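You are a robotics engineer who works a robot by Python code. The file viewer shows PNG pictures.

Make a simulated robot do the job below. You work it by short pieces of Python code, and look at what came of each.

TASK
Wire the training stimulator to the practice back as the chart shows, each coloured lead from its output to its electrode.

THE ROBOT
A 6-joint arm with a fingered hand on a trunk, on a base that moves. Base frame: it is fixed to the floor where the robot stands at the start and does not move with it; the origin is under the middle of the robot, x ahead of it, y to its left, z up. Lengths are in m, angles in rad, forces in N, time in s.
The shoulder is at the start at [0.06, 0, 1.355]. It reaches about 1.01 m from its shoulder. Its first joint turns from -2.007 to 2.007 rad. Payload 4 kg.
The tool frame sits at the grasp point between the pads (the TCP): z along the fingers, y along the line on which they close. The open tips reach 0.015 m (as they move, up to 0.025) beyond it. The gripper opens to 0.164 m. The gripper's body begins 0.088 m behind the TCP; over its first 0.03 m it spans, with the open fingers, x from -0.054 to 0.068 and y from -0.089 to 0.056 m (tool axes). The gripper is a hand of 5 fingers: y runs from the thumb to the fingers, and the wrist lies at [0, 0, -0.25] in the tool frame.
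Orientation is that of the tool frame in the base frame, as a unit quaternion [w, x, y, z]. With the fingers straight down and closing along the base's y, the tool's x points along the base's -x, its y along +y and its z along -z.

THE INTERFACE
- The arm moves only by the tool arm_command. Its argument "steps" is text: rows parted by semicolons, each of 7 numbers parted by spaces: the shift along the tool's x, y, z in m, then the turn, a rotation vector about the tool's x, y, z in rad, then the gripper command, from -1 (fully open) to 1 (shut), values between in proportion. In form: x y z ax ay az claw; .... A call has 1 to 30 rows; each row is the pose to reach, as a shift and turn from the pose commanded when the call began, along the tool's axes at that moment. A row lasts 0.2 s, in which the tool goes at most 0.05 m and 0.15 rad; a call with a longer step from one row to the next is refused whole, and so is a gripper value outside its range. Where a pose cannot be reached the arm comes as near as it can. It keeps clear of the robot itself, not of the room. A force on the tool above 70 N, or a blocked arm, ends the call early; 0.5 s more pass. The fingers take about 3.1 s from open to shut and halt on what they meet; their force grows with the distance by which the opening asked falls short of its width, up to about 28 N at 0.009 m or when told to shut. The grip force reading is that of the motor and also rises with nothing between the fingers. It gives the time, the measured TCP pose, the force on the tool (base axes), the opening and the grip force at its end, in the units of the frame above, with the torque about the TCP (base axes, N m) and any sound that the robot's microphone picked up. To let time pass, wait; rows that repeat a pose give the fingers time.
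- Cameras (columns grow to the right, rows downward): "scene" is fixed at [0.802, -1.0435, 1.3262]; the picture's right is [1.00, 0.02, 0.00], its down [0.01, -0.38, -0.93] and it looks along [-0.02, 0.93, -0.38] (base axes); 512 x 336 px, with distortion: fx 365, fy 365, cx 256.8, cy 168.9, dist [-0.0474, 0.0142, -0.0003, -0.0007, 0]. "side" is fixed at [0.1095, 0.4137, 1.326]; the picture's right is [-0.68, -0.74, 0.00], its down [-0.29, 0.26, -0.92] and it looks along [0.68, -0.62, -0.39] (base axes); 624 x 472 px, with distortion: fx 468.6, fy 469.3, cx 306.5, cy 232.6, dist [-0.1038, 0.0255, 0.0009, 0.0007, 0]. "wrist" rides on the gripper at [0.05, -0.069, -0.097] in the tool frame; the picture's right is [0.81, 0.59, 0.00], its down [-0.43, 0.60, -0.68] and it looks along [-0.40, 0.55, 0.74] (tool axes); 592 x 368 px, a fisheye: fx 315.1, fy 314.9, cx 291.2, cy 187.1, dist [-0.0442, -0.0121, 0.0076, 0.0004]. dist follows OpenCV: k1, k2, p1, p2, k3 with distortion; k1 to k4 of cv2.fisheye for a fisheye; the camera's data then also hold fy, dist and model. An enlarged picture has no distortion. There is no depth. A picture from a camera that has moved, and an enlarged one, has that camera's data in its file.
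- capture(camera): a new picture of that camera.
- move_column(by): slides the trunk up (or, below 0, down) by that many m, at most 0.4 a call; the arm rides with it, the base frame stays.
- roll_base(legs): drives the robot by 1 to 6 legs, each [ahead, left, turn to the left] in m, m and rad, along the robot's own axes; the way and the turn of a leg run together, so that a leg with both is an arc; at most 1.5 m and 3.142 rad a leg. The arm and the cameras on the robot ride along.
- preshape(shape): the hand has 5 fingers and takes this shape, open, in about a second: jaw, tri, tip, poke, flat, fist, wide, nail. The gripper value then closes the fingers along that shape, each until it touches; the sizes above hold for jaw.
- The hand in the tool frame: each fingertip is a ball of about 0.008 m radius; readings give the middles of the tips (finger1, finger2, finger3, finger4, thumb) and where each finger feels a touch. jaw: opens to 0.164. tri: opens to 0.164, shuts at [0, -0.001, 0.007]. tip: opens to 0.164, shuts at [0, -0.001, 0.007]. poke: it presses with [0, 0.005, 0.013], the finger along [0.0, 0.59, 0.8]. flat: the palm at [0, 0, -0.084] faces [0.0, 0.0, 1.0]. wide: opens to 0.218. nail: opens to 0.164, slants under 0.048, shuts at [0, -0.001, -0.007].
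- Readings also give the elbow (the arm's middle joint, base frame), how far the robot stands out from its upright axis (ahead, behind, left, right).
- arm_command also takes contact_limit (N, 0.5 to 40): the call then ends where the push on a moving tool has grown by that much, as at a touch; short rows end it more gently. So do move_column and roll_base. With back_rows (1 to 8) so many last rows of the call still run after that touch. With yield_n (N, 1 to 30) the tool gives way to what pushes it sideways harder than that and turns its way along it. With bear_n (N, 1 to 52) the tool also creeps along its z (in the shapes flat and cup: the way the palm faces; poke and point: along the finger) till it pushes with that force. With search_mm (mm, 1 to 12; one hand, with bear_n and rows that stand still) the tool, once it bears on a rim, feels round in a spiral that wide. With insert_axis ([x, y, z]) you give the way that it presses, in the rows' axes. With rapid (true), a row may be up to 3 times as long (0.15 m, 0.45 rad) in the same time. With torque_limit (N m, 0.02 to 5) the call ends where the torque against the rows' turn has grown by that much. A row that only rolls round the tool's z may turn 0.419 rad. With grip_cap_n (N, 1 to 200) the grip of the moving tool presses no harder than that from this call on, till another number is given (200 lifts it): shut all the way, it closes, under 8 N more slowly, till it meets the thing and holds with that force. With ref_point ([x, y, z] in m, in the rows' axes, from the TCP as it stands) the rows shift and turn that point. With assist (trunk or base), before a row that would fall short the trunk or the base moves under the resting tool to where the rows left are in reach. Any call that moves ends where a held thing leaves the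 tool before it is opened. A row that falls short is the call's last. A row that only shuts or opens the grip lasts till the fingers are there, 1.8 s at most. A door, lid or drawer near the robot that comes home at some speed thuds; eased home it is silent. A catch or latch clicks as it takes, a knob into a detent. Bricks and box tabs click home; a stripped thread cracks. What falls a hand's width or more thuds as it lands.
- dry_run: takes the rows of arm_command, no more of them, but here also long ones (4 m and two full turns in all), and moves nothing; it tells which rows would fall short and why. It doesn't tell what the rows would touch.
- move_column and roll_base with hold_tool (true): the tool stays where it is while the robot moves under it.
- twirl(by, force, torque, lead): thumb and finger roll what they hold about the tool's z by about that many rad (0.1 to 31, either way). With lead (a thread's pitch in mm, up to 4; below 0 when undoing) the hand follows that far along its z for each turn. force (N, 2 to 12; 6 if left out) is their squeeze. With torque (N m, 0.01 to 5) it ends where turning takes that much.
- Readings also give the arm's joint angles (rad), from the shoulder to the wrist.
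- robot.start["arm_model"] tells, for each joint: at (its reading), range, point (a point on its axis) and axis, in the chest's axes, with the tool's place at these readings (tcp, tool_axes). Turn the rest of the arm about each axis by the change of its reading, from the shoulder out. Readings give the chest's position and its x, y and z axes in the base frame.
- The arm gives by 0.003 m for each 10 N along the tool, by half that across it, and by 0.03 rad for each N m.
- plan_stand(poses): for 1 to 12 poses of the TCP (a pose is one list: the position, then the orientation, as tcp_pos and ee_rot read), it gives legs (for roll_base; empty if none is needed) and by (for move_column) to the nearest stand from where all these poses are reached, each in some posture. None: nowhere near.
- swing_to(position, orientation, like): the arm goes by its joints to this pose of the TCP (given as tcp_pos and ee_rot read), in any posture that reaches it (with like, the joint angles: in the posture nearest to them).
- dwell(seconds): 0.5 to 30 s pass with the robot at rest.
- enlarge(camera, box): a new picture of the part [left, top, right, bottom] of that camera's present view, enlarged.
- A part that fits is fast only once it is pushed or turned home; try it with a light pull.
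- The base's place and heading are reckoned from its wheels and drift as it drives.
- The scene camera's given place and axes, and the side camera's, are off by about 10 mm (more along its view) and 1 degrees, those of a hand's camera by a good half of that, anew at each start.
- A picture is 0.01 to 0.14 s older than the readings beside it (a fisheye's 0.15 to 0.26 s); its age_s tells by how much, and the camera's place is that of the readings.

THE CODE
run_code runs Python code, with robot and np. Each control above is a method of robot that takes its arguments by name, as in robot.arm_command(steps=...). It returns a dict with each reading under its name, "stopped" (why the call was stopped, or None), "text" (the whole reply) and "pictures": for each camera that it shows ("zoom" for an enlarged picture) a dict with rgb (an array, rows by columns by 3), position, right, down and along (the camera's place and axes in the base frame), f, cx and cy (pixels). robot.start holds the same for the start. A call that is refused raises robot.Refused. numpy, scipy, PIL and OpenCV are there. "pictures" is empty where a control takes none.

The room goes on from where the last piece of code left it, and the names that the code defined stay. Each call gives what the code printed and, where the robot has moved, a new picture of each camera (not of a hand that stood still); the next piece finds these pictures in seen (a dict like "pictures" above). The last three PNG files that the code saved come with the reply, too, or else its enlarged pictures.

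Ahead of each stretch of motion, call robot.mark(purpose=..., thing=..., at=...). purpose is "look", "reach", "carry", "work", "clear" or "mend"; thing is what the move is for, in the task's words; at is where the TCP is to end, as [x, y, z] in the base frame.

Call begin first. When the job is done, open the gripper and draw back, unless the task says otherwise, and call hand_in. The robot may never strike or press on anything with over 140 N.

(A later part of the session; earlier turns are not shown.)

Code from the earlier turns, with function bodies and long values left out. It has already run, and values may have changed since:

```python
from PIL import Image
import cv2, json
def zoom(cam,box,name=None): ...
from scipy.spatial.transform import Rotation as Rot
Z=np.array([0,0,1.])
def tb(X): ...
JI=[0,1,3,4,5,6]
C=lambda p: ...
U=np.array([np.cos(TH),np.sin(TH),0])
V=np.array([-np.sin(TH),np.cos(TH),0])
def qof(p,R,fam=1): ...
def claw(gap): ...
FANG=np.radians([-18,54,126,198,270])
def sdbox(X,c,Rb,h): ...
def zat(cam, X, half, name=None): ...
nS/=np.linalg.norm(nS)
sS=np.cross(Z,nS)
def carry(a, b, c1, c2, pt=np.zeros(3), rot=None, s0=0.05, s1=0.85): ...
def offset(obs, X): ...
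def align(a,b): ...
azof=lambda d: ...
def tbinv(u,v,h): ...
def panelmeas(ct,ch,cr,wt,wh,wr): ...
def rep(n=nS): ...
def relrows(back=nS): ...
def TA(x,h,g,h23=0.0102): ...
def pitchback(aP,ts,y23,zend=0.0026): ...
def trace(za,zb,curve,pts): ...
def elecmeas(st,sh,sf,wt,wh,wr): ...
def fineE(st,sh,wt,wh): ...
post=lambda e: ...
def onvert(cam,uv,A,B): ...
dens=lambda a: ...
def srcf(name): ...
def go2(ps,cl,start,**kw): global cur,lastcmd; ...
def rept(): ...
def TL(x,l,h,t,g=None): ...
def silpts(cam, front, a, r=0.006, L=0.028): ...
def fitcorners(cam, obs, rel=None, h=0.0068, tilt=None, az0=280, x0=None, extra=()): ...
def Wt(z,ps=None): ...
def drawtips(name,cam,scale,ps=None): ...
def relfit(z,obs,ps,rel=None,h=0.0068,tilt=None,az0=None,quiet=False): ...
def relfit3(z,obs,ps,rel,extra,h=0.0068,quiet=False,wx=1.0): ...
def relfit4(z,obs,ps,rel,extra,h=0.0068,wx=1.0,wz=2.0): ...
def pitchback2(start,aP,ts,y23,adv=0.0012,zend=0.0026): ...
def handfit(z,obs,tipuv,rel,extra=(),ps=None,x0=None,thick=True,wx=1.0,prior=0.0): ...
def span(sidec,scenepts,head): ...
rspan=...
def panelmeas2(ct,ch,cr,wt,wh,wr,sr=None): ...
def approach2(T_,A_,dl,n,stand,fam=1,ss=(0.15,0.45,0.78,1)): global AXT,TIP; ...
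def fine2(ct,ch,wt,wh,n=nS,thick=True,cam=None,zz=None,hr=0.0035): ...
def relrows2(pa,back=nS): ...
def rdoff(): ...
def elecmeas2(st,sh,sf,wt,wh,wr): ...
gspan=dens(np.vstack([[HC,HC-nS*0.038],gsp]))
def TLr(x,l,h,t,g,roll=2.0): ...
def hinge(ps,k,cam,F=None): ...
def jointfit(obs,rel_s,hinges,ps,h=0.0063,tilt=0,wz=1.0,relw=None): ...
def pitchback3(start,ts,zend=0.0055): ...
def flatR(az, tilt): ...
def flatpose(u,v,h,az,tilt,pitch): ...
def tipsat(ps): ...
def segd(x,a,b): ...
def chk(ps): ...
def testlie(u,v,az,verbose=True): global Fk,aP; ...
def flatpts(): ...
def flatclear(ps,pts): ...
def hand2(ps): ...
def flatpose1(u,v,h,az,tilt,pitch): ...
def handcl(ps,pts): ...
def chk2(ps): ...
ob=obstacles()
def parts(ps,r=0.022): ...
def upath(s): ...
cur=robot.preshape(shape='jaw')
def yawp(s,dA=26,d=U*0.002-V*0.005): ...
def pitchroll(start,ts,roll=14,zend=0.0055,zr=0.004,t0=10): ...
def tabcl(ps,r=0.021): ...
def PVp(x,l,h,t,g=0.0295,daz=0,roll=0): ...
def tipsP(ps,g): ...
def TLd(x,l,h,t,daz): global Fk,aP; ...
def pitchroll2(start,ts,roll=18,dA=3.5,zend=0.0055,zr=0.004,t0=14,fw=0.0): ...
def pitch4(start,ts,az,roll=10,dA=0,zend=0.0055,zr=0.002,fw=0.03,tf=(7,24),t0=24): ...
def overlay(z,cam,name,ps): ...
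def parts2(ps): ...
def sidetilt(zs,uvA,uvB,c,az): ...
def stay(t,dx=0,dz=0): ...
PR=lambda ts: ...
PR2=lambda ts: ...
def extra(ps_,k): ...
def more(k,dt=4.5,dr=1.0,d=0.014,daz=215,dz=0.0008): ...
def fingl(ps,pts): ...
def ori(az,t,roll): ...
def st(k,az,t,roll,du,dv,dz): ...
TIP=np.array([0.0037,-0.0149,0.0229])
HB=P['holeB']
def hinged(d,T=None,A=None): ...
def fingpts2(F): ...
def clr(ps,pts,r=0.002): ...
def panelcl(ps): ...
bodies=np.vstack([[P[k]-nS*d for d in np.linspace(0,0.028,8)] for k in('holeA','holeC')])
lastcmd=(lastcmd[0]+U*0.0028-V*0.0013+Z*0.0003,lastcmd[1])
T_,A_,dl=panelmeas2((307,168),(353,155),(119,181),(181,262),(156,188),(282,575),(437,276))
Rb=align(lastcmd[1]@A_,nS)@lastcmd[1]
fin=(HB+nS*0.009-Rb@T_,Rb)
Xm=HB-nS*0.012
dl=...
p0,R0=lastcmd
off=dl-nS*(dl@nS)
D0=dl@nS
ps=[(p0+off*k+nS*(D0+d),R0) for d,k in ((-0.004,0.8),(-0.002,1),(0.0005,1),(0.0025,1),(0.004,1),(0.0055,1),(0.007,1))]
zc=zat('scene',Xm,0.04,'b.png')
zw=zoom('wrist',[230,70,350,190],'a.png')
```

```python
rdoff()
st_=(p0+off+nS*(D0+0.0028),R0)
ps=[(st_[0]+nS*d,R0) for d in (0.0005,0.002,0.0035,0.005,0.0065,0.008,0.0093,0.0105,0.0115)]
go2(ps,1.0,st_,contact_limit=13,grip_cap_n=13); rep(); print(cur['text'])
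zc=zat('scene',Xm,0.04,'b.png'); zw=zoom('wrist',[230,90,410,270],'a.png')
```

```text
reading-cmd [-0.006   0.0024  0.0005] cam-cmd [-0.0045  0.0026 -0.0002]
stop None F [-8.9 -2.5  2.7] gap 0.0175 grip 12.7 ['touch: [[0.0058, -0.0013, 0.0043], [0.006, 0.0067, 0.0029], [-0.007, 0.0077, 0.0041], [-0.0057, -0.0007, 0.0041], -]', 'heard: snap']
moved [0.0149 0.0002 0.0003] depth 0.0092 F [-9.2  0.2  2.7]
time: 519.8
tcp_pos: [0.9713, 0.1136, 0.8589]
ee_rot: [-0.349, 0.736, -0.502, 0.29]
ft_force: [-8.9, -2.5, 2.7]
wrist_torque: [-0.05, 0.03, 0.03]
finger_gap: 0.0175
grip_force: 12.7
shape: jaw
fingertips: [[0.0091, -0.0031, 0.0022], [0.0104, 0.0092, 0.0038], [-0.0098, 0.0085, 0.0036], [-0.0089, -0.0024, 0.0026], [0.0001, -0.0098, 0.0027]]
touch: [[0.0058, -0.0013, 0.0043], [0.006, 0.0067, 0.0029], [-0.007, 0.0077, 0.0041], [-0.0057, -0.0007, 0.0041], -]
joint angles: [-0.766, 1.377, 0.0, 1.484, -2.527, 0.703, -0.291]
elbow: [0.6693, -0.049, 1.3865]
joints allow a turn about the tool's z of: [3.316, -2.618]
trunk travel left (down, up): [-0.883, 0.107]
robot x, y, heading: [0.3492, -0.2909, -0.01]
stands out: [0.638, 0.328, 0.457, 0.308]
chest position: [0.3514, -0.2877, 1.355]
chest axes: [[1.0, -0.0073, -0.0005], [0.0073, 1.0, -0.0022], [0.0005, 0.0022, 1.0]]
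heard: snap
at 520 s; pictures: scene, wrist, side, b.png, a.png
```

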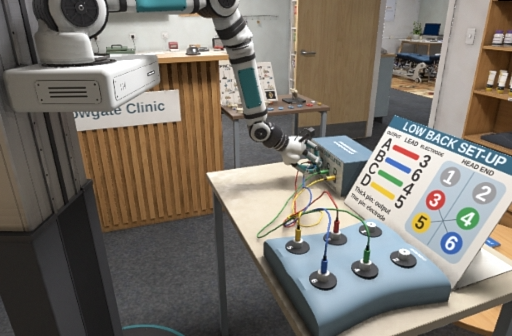

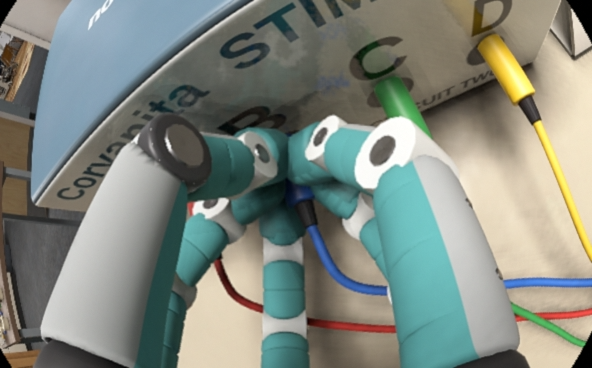

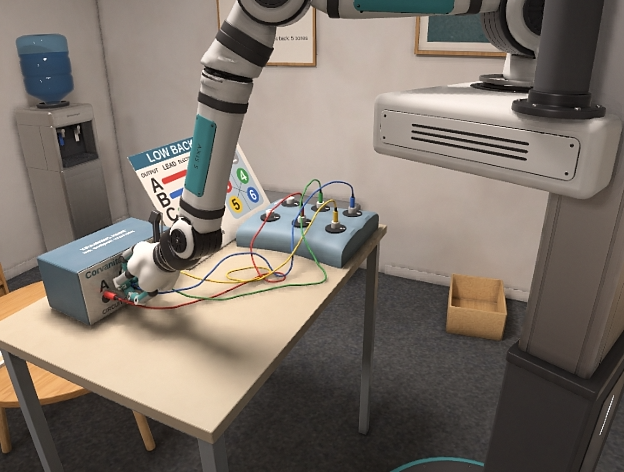

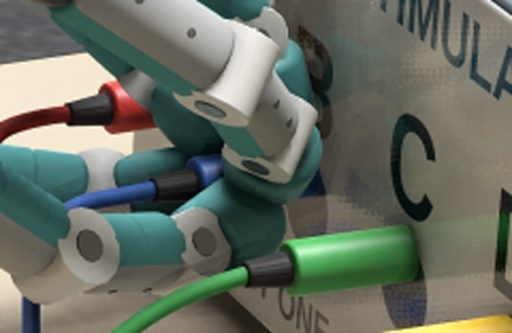

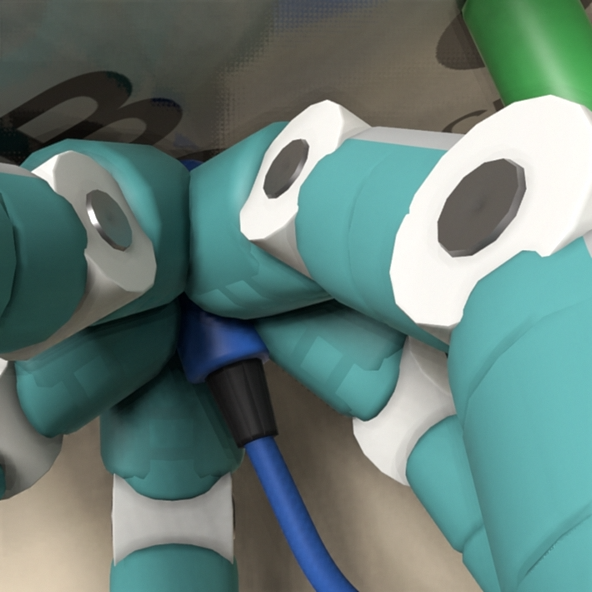

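```python
p2,R2=lastcmd
ps=[(p2-nS*d,R2) for d in (0.002,0.004,0.0055,0.0064,0.0064,0.0064)]
robot.mark(purpose='work',thing='blue lead, thick plug: light pull to check',at=list(map(float,ps[-1][0])))
go2(ps,1.0,lastcmd,contact_limit=14); rep(); print(cur['text'][:400])
zc=zat('scene',Xm,0.04,'b.png')
```

```text
stop None F [1.7 1.3 1.9] gap 0.0175 grip 12.6 ['touch: [[0.0057, -0.0022, 0.0039], [0.0072, 0.0061, 0.0031], [-0.0069, 0.007, 0.0043], [-0.0063, -0.0021, 0.004], -]']
moved [ 0.0134 -0.0011  0.0002] depth 0.0076 F [2.  0.8 1.9]
time: 521.2
tcp_pos: [0.9702, 0.1119, 0.8588]
ee_rot: [-0.352, 0.735, -0.502, 0.291]
ft_force: [1.7, 1.3, 1.9]
mean force: [-0.04, 0.9, 1.2]
wrist_torque: [0.01, 0.01, 0.03]
finger_gap: 0.0175
grip_force: 12.6
shape: jaw
fingertips: [[0.0097, -0.0022, 0.0031], [0.0104, 0.0092, 0.0038], [-0.0098, 0.0085, 0.0036], [-0.0089, -0.0024, 0.0026], [0.0001, -0.0098, 0.0027]]
touch: [[0.0057, -0.0022, 0.003
at 521 s; pictures: scene, wrist, side, b.png
```

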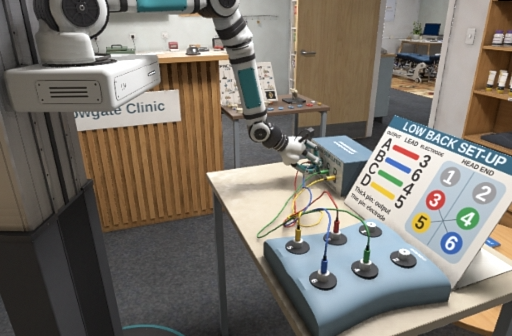

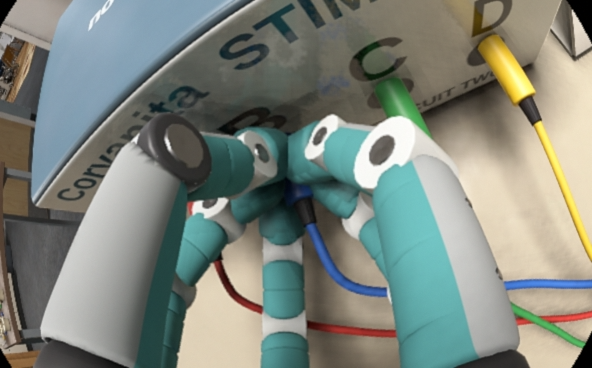

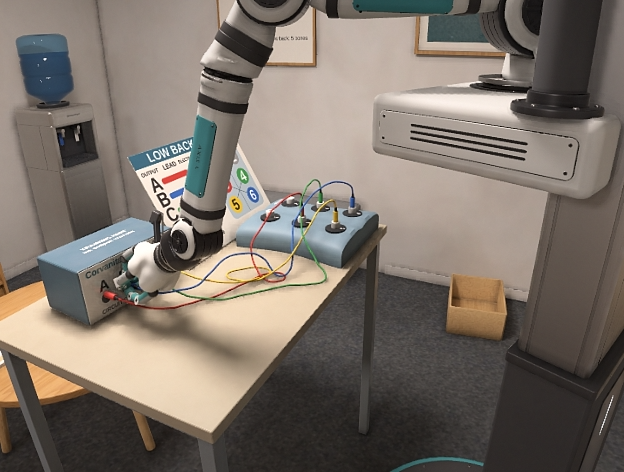

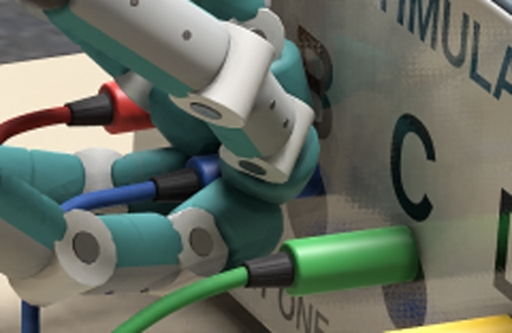

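```python
ps=[(p2-nS*d,R2) for d in (0.0074,0.0074,0.0074,0.0074)]
go2(ps,1.0,lastcmd,contact_limit=6); rep(); print([l for l in cur['text'].split('\n') if 'mean' in l or 'heard' in l])
zc=zat('scene',Xm,0.04,'b.png')
# plan the release
ps0,cl0=relrows2(lastcmd)
def tipsG(g): 
    r=0.008+g/2; return [[r*np.cos(a),r*np.sin(a),0.0065] for a in FANG]
plugB=np.array([HB-nS*d for d in np.linspace(0,0.028,8)])
for x,g in zip(ps0,(0.0215,0.0255,0.031,0.036,0.038,0.038)):
    HP=fingpts2(tipsG(g)); print(g,'panel',panelcl(x),'own',clr(x,plugB,0.006),'bodies',clr(x,bodies,0.006),'red',clr(x,rspan),'green',clr(x,gspan))
```

```text
stop None F [2.6 1.2 1.8] gap 0.0174 grip 13.3 ['touch: [[0.006, -0.0024, 0.0042], [0.0069, 0.0057, 0.0037], [-0.0067, 0.0057, 0.0036], [-0.0063, -0.0014, 0.0043], -]']
moved [ 0.0131 -0.0011  0.0001] depth 0.0073 F [2.8 0.4 1.8]
['mean force: [2.22, 0.66, 1.28]']
0.0215 panel -6.3 own -0.5 bodies 6.7 red -11.2 green 9.2
0.0255 panel -3.5 own 1.2 bodies 5.7 red -10.2 green 9.8
0.031 panel 0.8 own 4.1 bodies 5.4 red -9.5 green 10.7
0.036 panel 7.1 own 7.9 bodies 10.0 red -12.5 green 13.2
0.038 panel 16.7 own 15.5 bodies 19.9 red -6.1 green 17.5
0.038 panel 27.8 own 28.9 bodies 35.7 red 8.7 green 28.9
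at 522 s; pictures: scene, wrist, side, b.png
```

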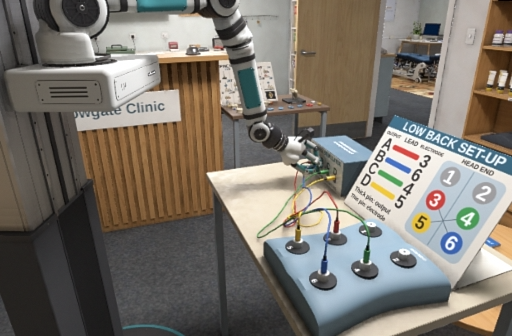

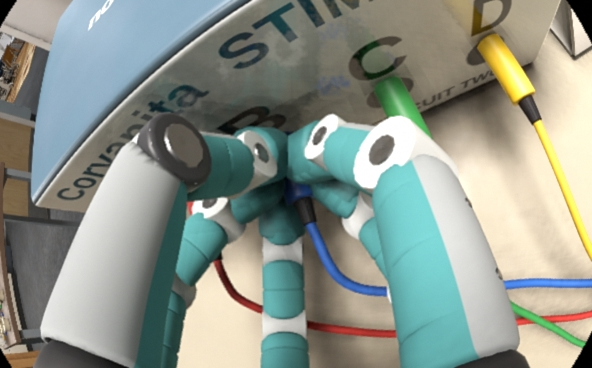

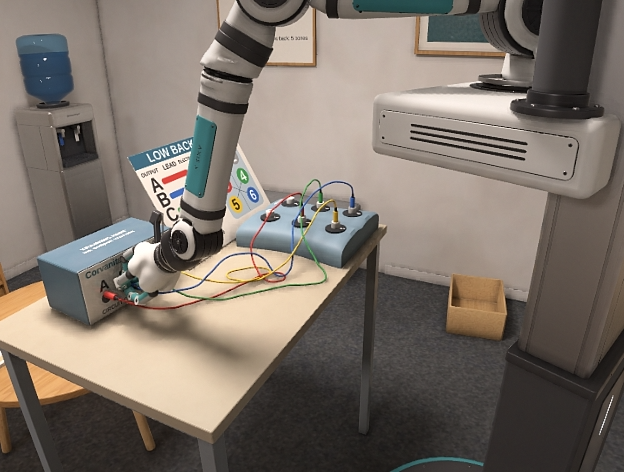

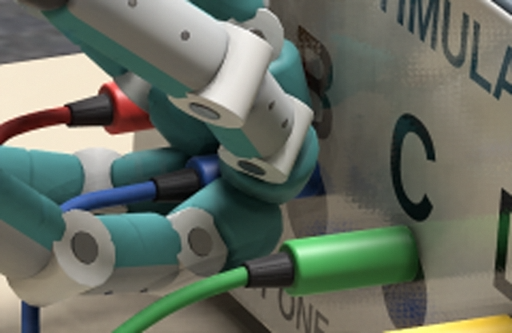

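```python
ps0,cl0=relrows2((lastcmd[0]-nS*0.0007,lastcmd[1]))
g0=[0.0215,0.0255,0.031,0.036,0.038,0.038]
p1,R1=ps0[-1]
endp=tbinv(0.80,-0.235,0.27)
Rend=Rot.from_rotvec(np.cross(Z,nS)*np.radians(18)).as_matrix()@R1
if Rend[2,2]>R1[2,2]: Rend=Rot.from_rotvec(-np.cross(Z,nS)*np.radians(18)).as_matrix()@R1
fpath=carry((p1,R1),(endp,Rend),-R1[:,2]*0.035+Z*0.04,-Z*0.05+nS*0.03,s0=0.1,s1=0.95)
w=np.array([1,1,1,1,1,1,1,0.95,0.85,0.7,0.5,0.3,0.15]); sl=np.cumsum(w)/w.sum()
ps1=[fpath(s) for s in sl]; g1=np.r_[0.040,np.linspace(0.040,0.164,13)[1:]]
stimb=ob['stim']
prev=lastcmd
for x,g in zip(ps0+ps1,list(g0)+list(g1)):
    HP=fingpts2(tipsG(g)); X=x[0]+HP[:,:3]@x[1].T; q=qof(*x,1)
    print(tb(x[0]).round(3),'step %.3f'%np.linalg.norm(x[0]-prev[0]),round(g,3),'stim %.0f'%((sdbox(X,*stimb)-HP[:,3]).min()*1e3),'bodies',clr(x,np.vstack([bodies,plugB]),0.006),'red',clr(x,rspan),'green',clr(x,gspan),q[JI].round(2)); prev=x
```

```text
[ 0.944 -0.252  0.061] step 0.001 0.021 stim -3 bodies -0.5 red -10.8 green 9.4 [-0.76  1.38  1.49 -2.55  0.71 -0.28]
[ 0.94  -0.252  0.061] step 0.004 0.025 stim -1 bodies 1.2 red -9.8 green 9.9 [-0.77  1.37  1.5  -2.55  0.72 -0.27]
[ 0.934 -0.251  0.062] step 0.006 0.031 stim 4 bodies 4.3 red -9.1 green 10.9 [-0.77  1.36  1.52 -2.55  0.73 -0.26]
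[ 0.927 -0.251  0.067] step 0.010 0.036 stim 10 bodies 8.4 red -12.7 green 13.4 [-0.78  1.34  1.56 -2.55  0.75 -0.25]
[ 0.916 -0.25   0.078] step 0.014 0.038 stim 19 bodies 16.1 red -6.2 green 17.8 [-0.79  1.31  1.62 -2.55  0.76 -0.24]
[ 0.905 -0.249  0.093] step 0.019 0.038 stim 31 bodies 29.5 red 8.9 green 29.1 [-0.8   1.25  1.69 -2.55  0.78 -0.23]
[ 0.897 -0.248  0.111] step 0.020 0.04 stim 39 bodies 45.3 red 27.3 green 44.3 [-0.81  1.2   1.75 -2.54  0.79 -0.22]
[ 0.887 -0.247  0.128] step 0.020 0.05 stim 52 bodies 64.2 red 44.5 green 59.7 [-0.82  1.14  1.81 -2.53  0.76 -0.23]
[ 0.877 -0.246  0.146] step 0.020 0.061 stim 69 bodies 84.5 red 62.0 green 76.6 [-0.83  1.07  1.87 -2.51  0.72 -0.25]
[ 0.867 -0.244  0.164] step 0.021 0.071 stim 88 bodies 105.2 red 80.7 green 94.0 [-0.83  1.    1.92 -2.48  0.67 -0.27]
[ 0.856 -0.242  0.182] step 0.021 0.081 stim 107 bodies 125.8 red 100.7 green 112.1 [-0.84  0.93  1.97 -2.43  0.61 -0.31]
[ 0.845 -0.241  0.199] step 0.021 0.092 stim 125 bodies 147.1 red 121.3 green 131.0 [-0.84  0.86  2.01 -2.38  0.55 -0.37]
[ 0.834 -0.239  0.216] step 0.020 0.102 stim 144 bodies 168.6 red 142.1 green 150.6 [-0.85  0.79  2.04 -2.31  0.49 -0.44]
[ 0.824 -0.238  0.232] step 0.019 0.112 stim 161 bodies 188.8 red 161.8 green 169.2 [-0.85  0.73  2.07 -2.22  0.43 -0.52]
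[ 0.815 -0.237  0.245] step 0.016 0.123 stim 176 bodies 206.2 red 179.0 green 185.2 [-0.86  0.68  2.1  -2.13  0.4  -0.61]
[ 0.809 -0.236  0.256] step 0.013 0.133 stim 188 bodies 220.0 red 192.6 green 197.5 [-0.86  0.64  2.12 -2.05  0.37 -0.68]
[ 0.804 -0.235  0.263] step 0.009 0.143 stim 196 bodies 229.6 red 202.0 green 205.6 [-0.86  0.61  2.13 -2.01  0.36 -0.73]
[ 0.801 -0.235  0.268] step 0.005 0.154 stim 201 bodies 235.3 red 206.8 green 209.6 [-0.87  0.59  2.14 -1.99  0.36 -0.74]
[ 0.8   -0.235  0.27 ] step 0.003 0.164 stim 203 bodies 238.5 red 208.9 green 211.1 [-0.87  0.59  2.15 -1.98  0.36 -0.75]
at 522 s; pictures: none, as the robot has not moved
```

```python
robot.mark(purpose='clear',thing='blue lead, thick plug in output B',at=list(map(float,ps1[-1][0])))
pp=[ps0[0]]+ps0+ps1; gg=[0.013]+list(g0)+list(g1)
go2(pp,[claw(g) for g in gg],lastcmd); print(cur['text'][:300])
zs=zat('side',tbinv(0.94,-0.28,0.05),0.13,'a.png'); zc=zat('scene',tbinv(0.94,-0.28,0.05),0.12,'b.png'); zb=zat('scene',tbinv(0.77,-0.73,0.09),0.17,'c.png')
```

```text
stop None F [-0.3  0.1  0.8] gap 0.0925 grip 0.1 []
time: 526.7
tcp_pos: [0.8289, 0.0778, 1.0702]
ee_rot: [-0.24, 0.785, -0.534, 0.202]
ft_force: [-0.3, 0.1, 0.8]
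wrist_torque: [0.03, 0.0, 0.02]
finger_gap: 0.0925
grip_force: 0.1
shape: jaw
fingertips: [[0.0507, -0.0171, 0.0068], [0.0323, 0.0442, 0.0063], [-0.0321, 0.0438, 0.0069], [-0.0521, -0.0166,
at 527 s; pictures: scene, wrist, side, a.png, b.png, c.png
```

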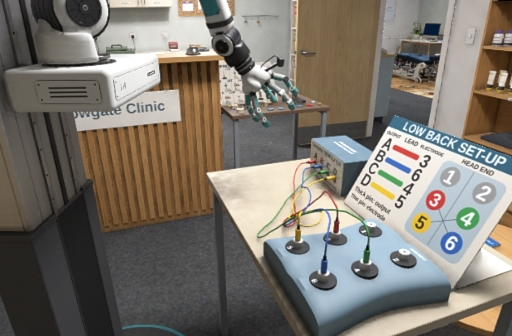

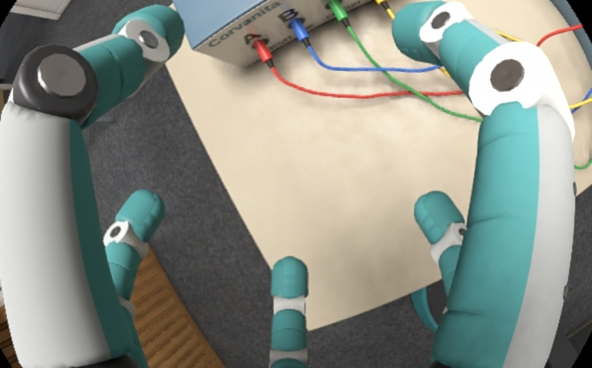

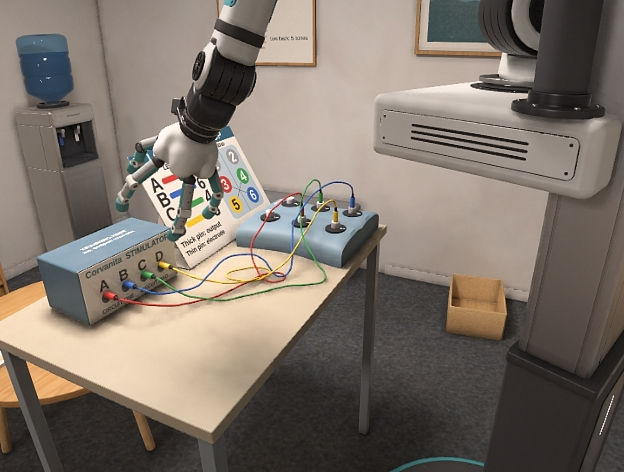

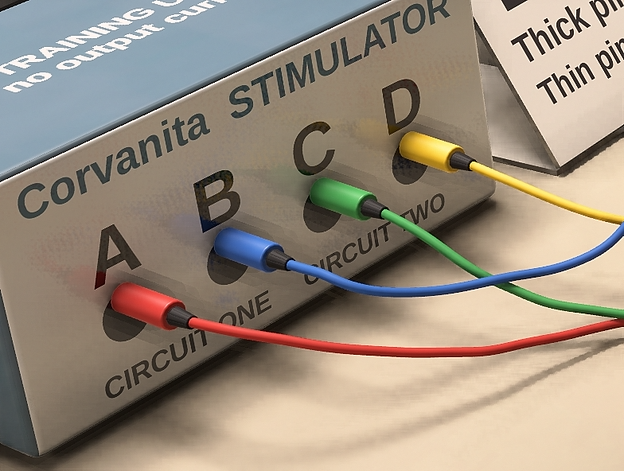

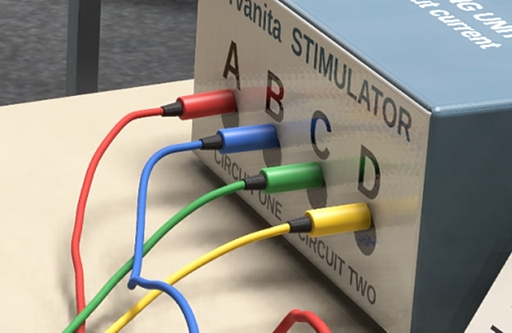

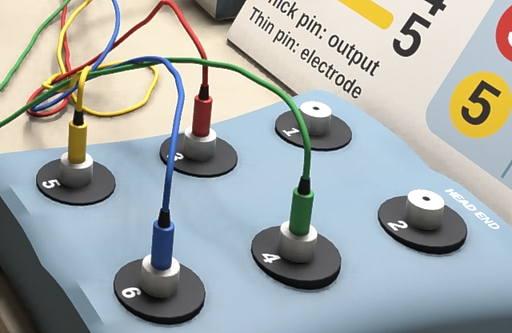

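```python
r=robot.dwell(seconds=1.0); print(r['finger_gap'],r['stopped'],[l for l in r['text'].split('\n') if 'heard' in l])
zch=zoom('scene',[340,105,512,290]); Image.fromarray(zch['rgb']).save('a.png')
now=robot.capture(camera='scene')['pictures']['scene']['rgb']; s0=robot.start['pictures']['scene']['rgb']
nowS=robot.capture(camera='side')['pictures']['side']['rgb']; s1=robot.start['pictures']['side']['rgb']
A=np.hstack([s0[110:336,190:512],now[110:336,190:512]]); Image.fromarray(cv2.resize(A,None,fx=2,fy=2,interpolation=cv2.INTER_CUBIC)).save('b.png')
B=np.hstack([s1[110:350,20:400],nowS[110:350,20:400]]); Image.fromarray(cv2.resize(B,None,fx=1.8,fy=1.8,interpolation=cv2.INTER_CUBIC)).save('c.png')
```

```text
0.1634 None []
at 529 s; pictures: scene, wrist, side, a.png, b.png, c.png
```

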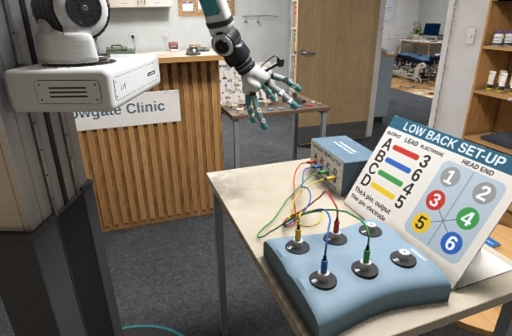

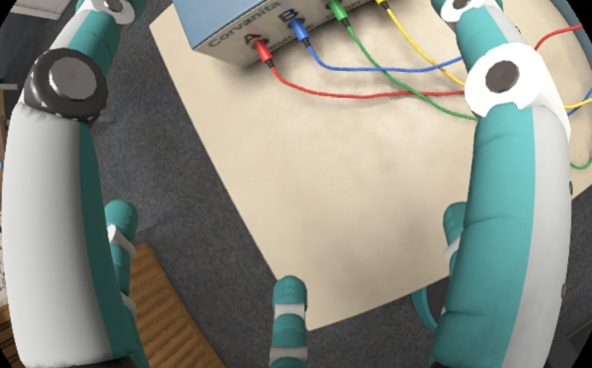

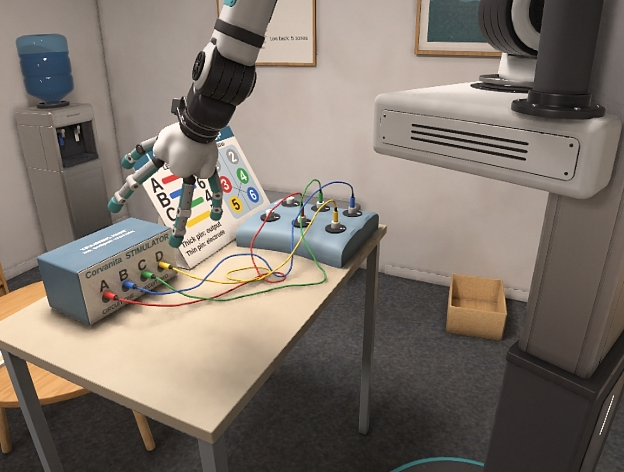

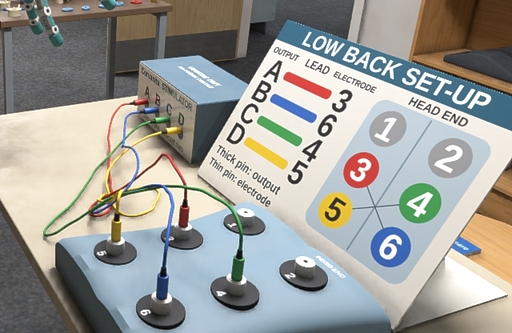

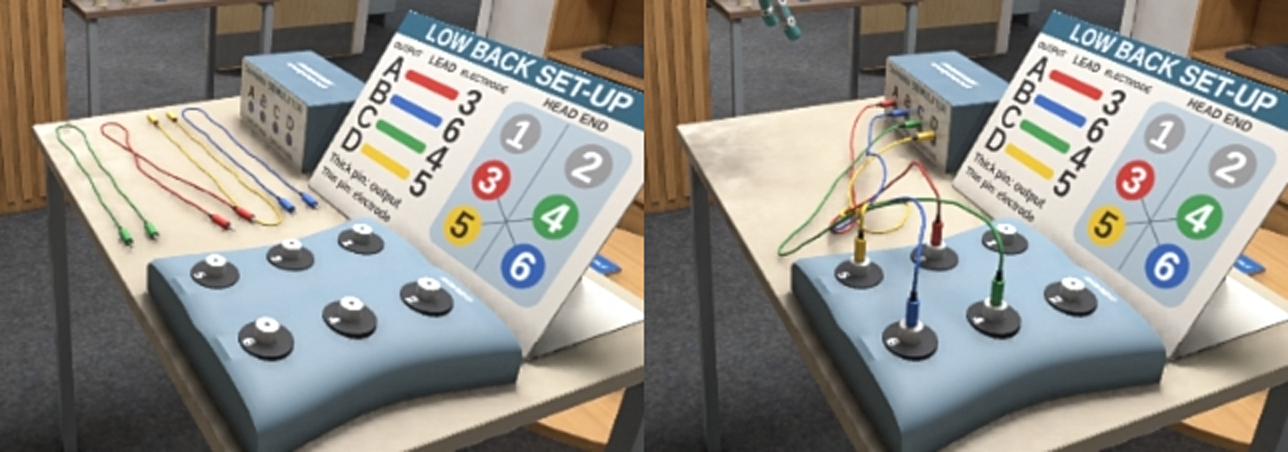

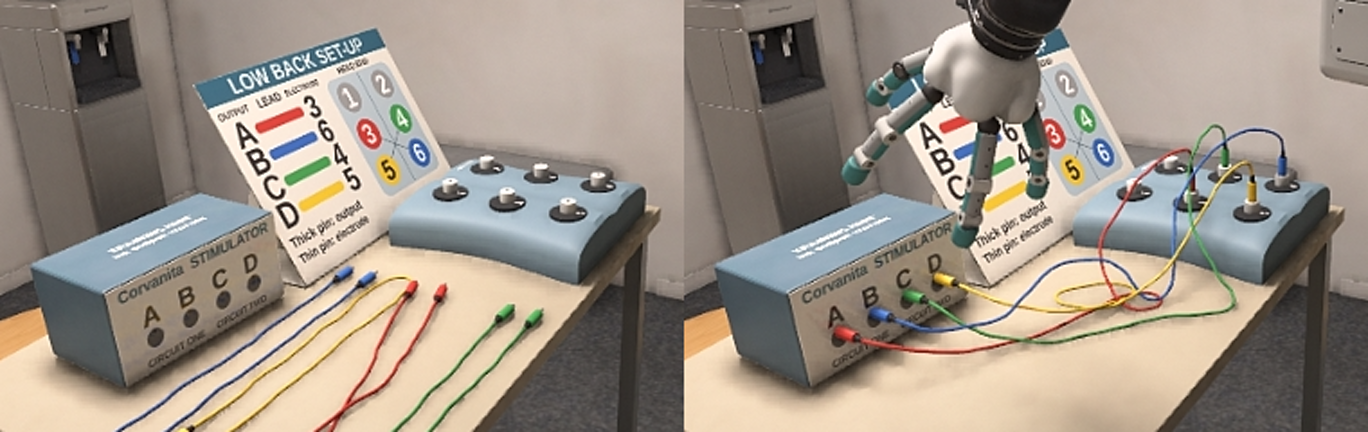

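Request:
hand_in()

```text
Handed in.
```

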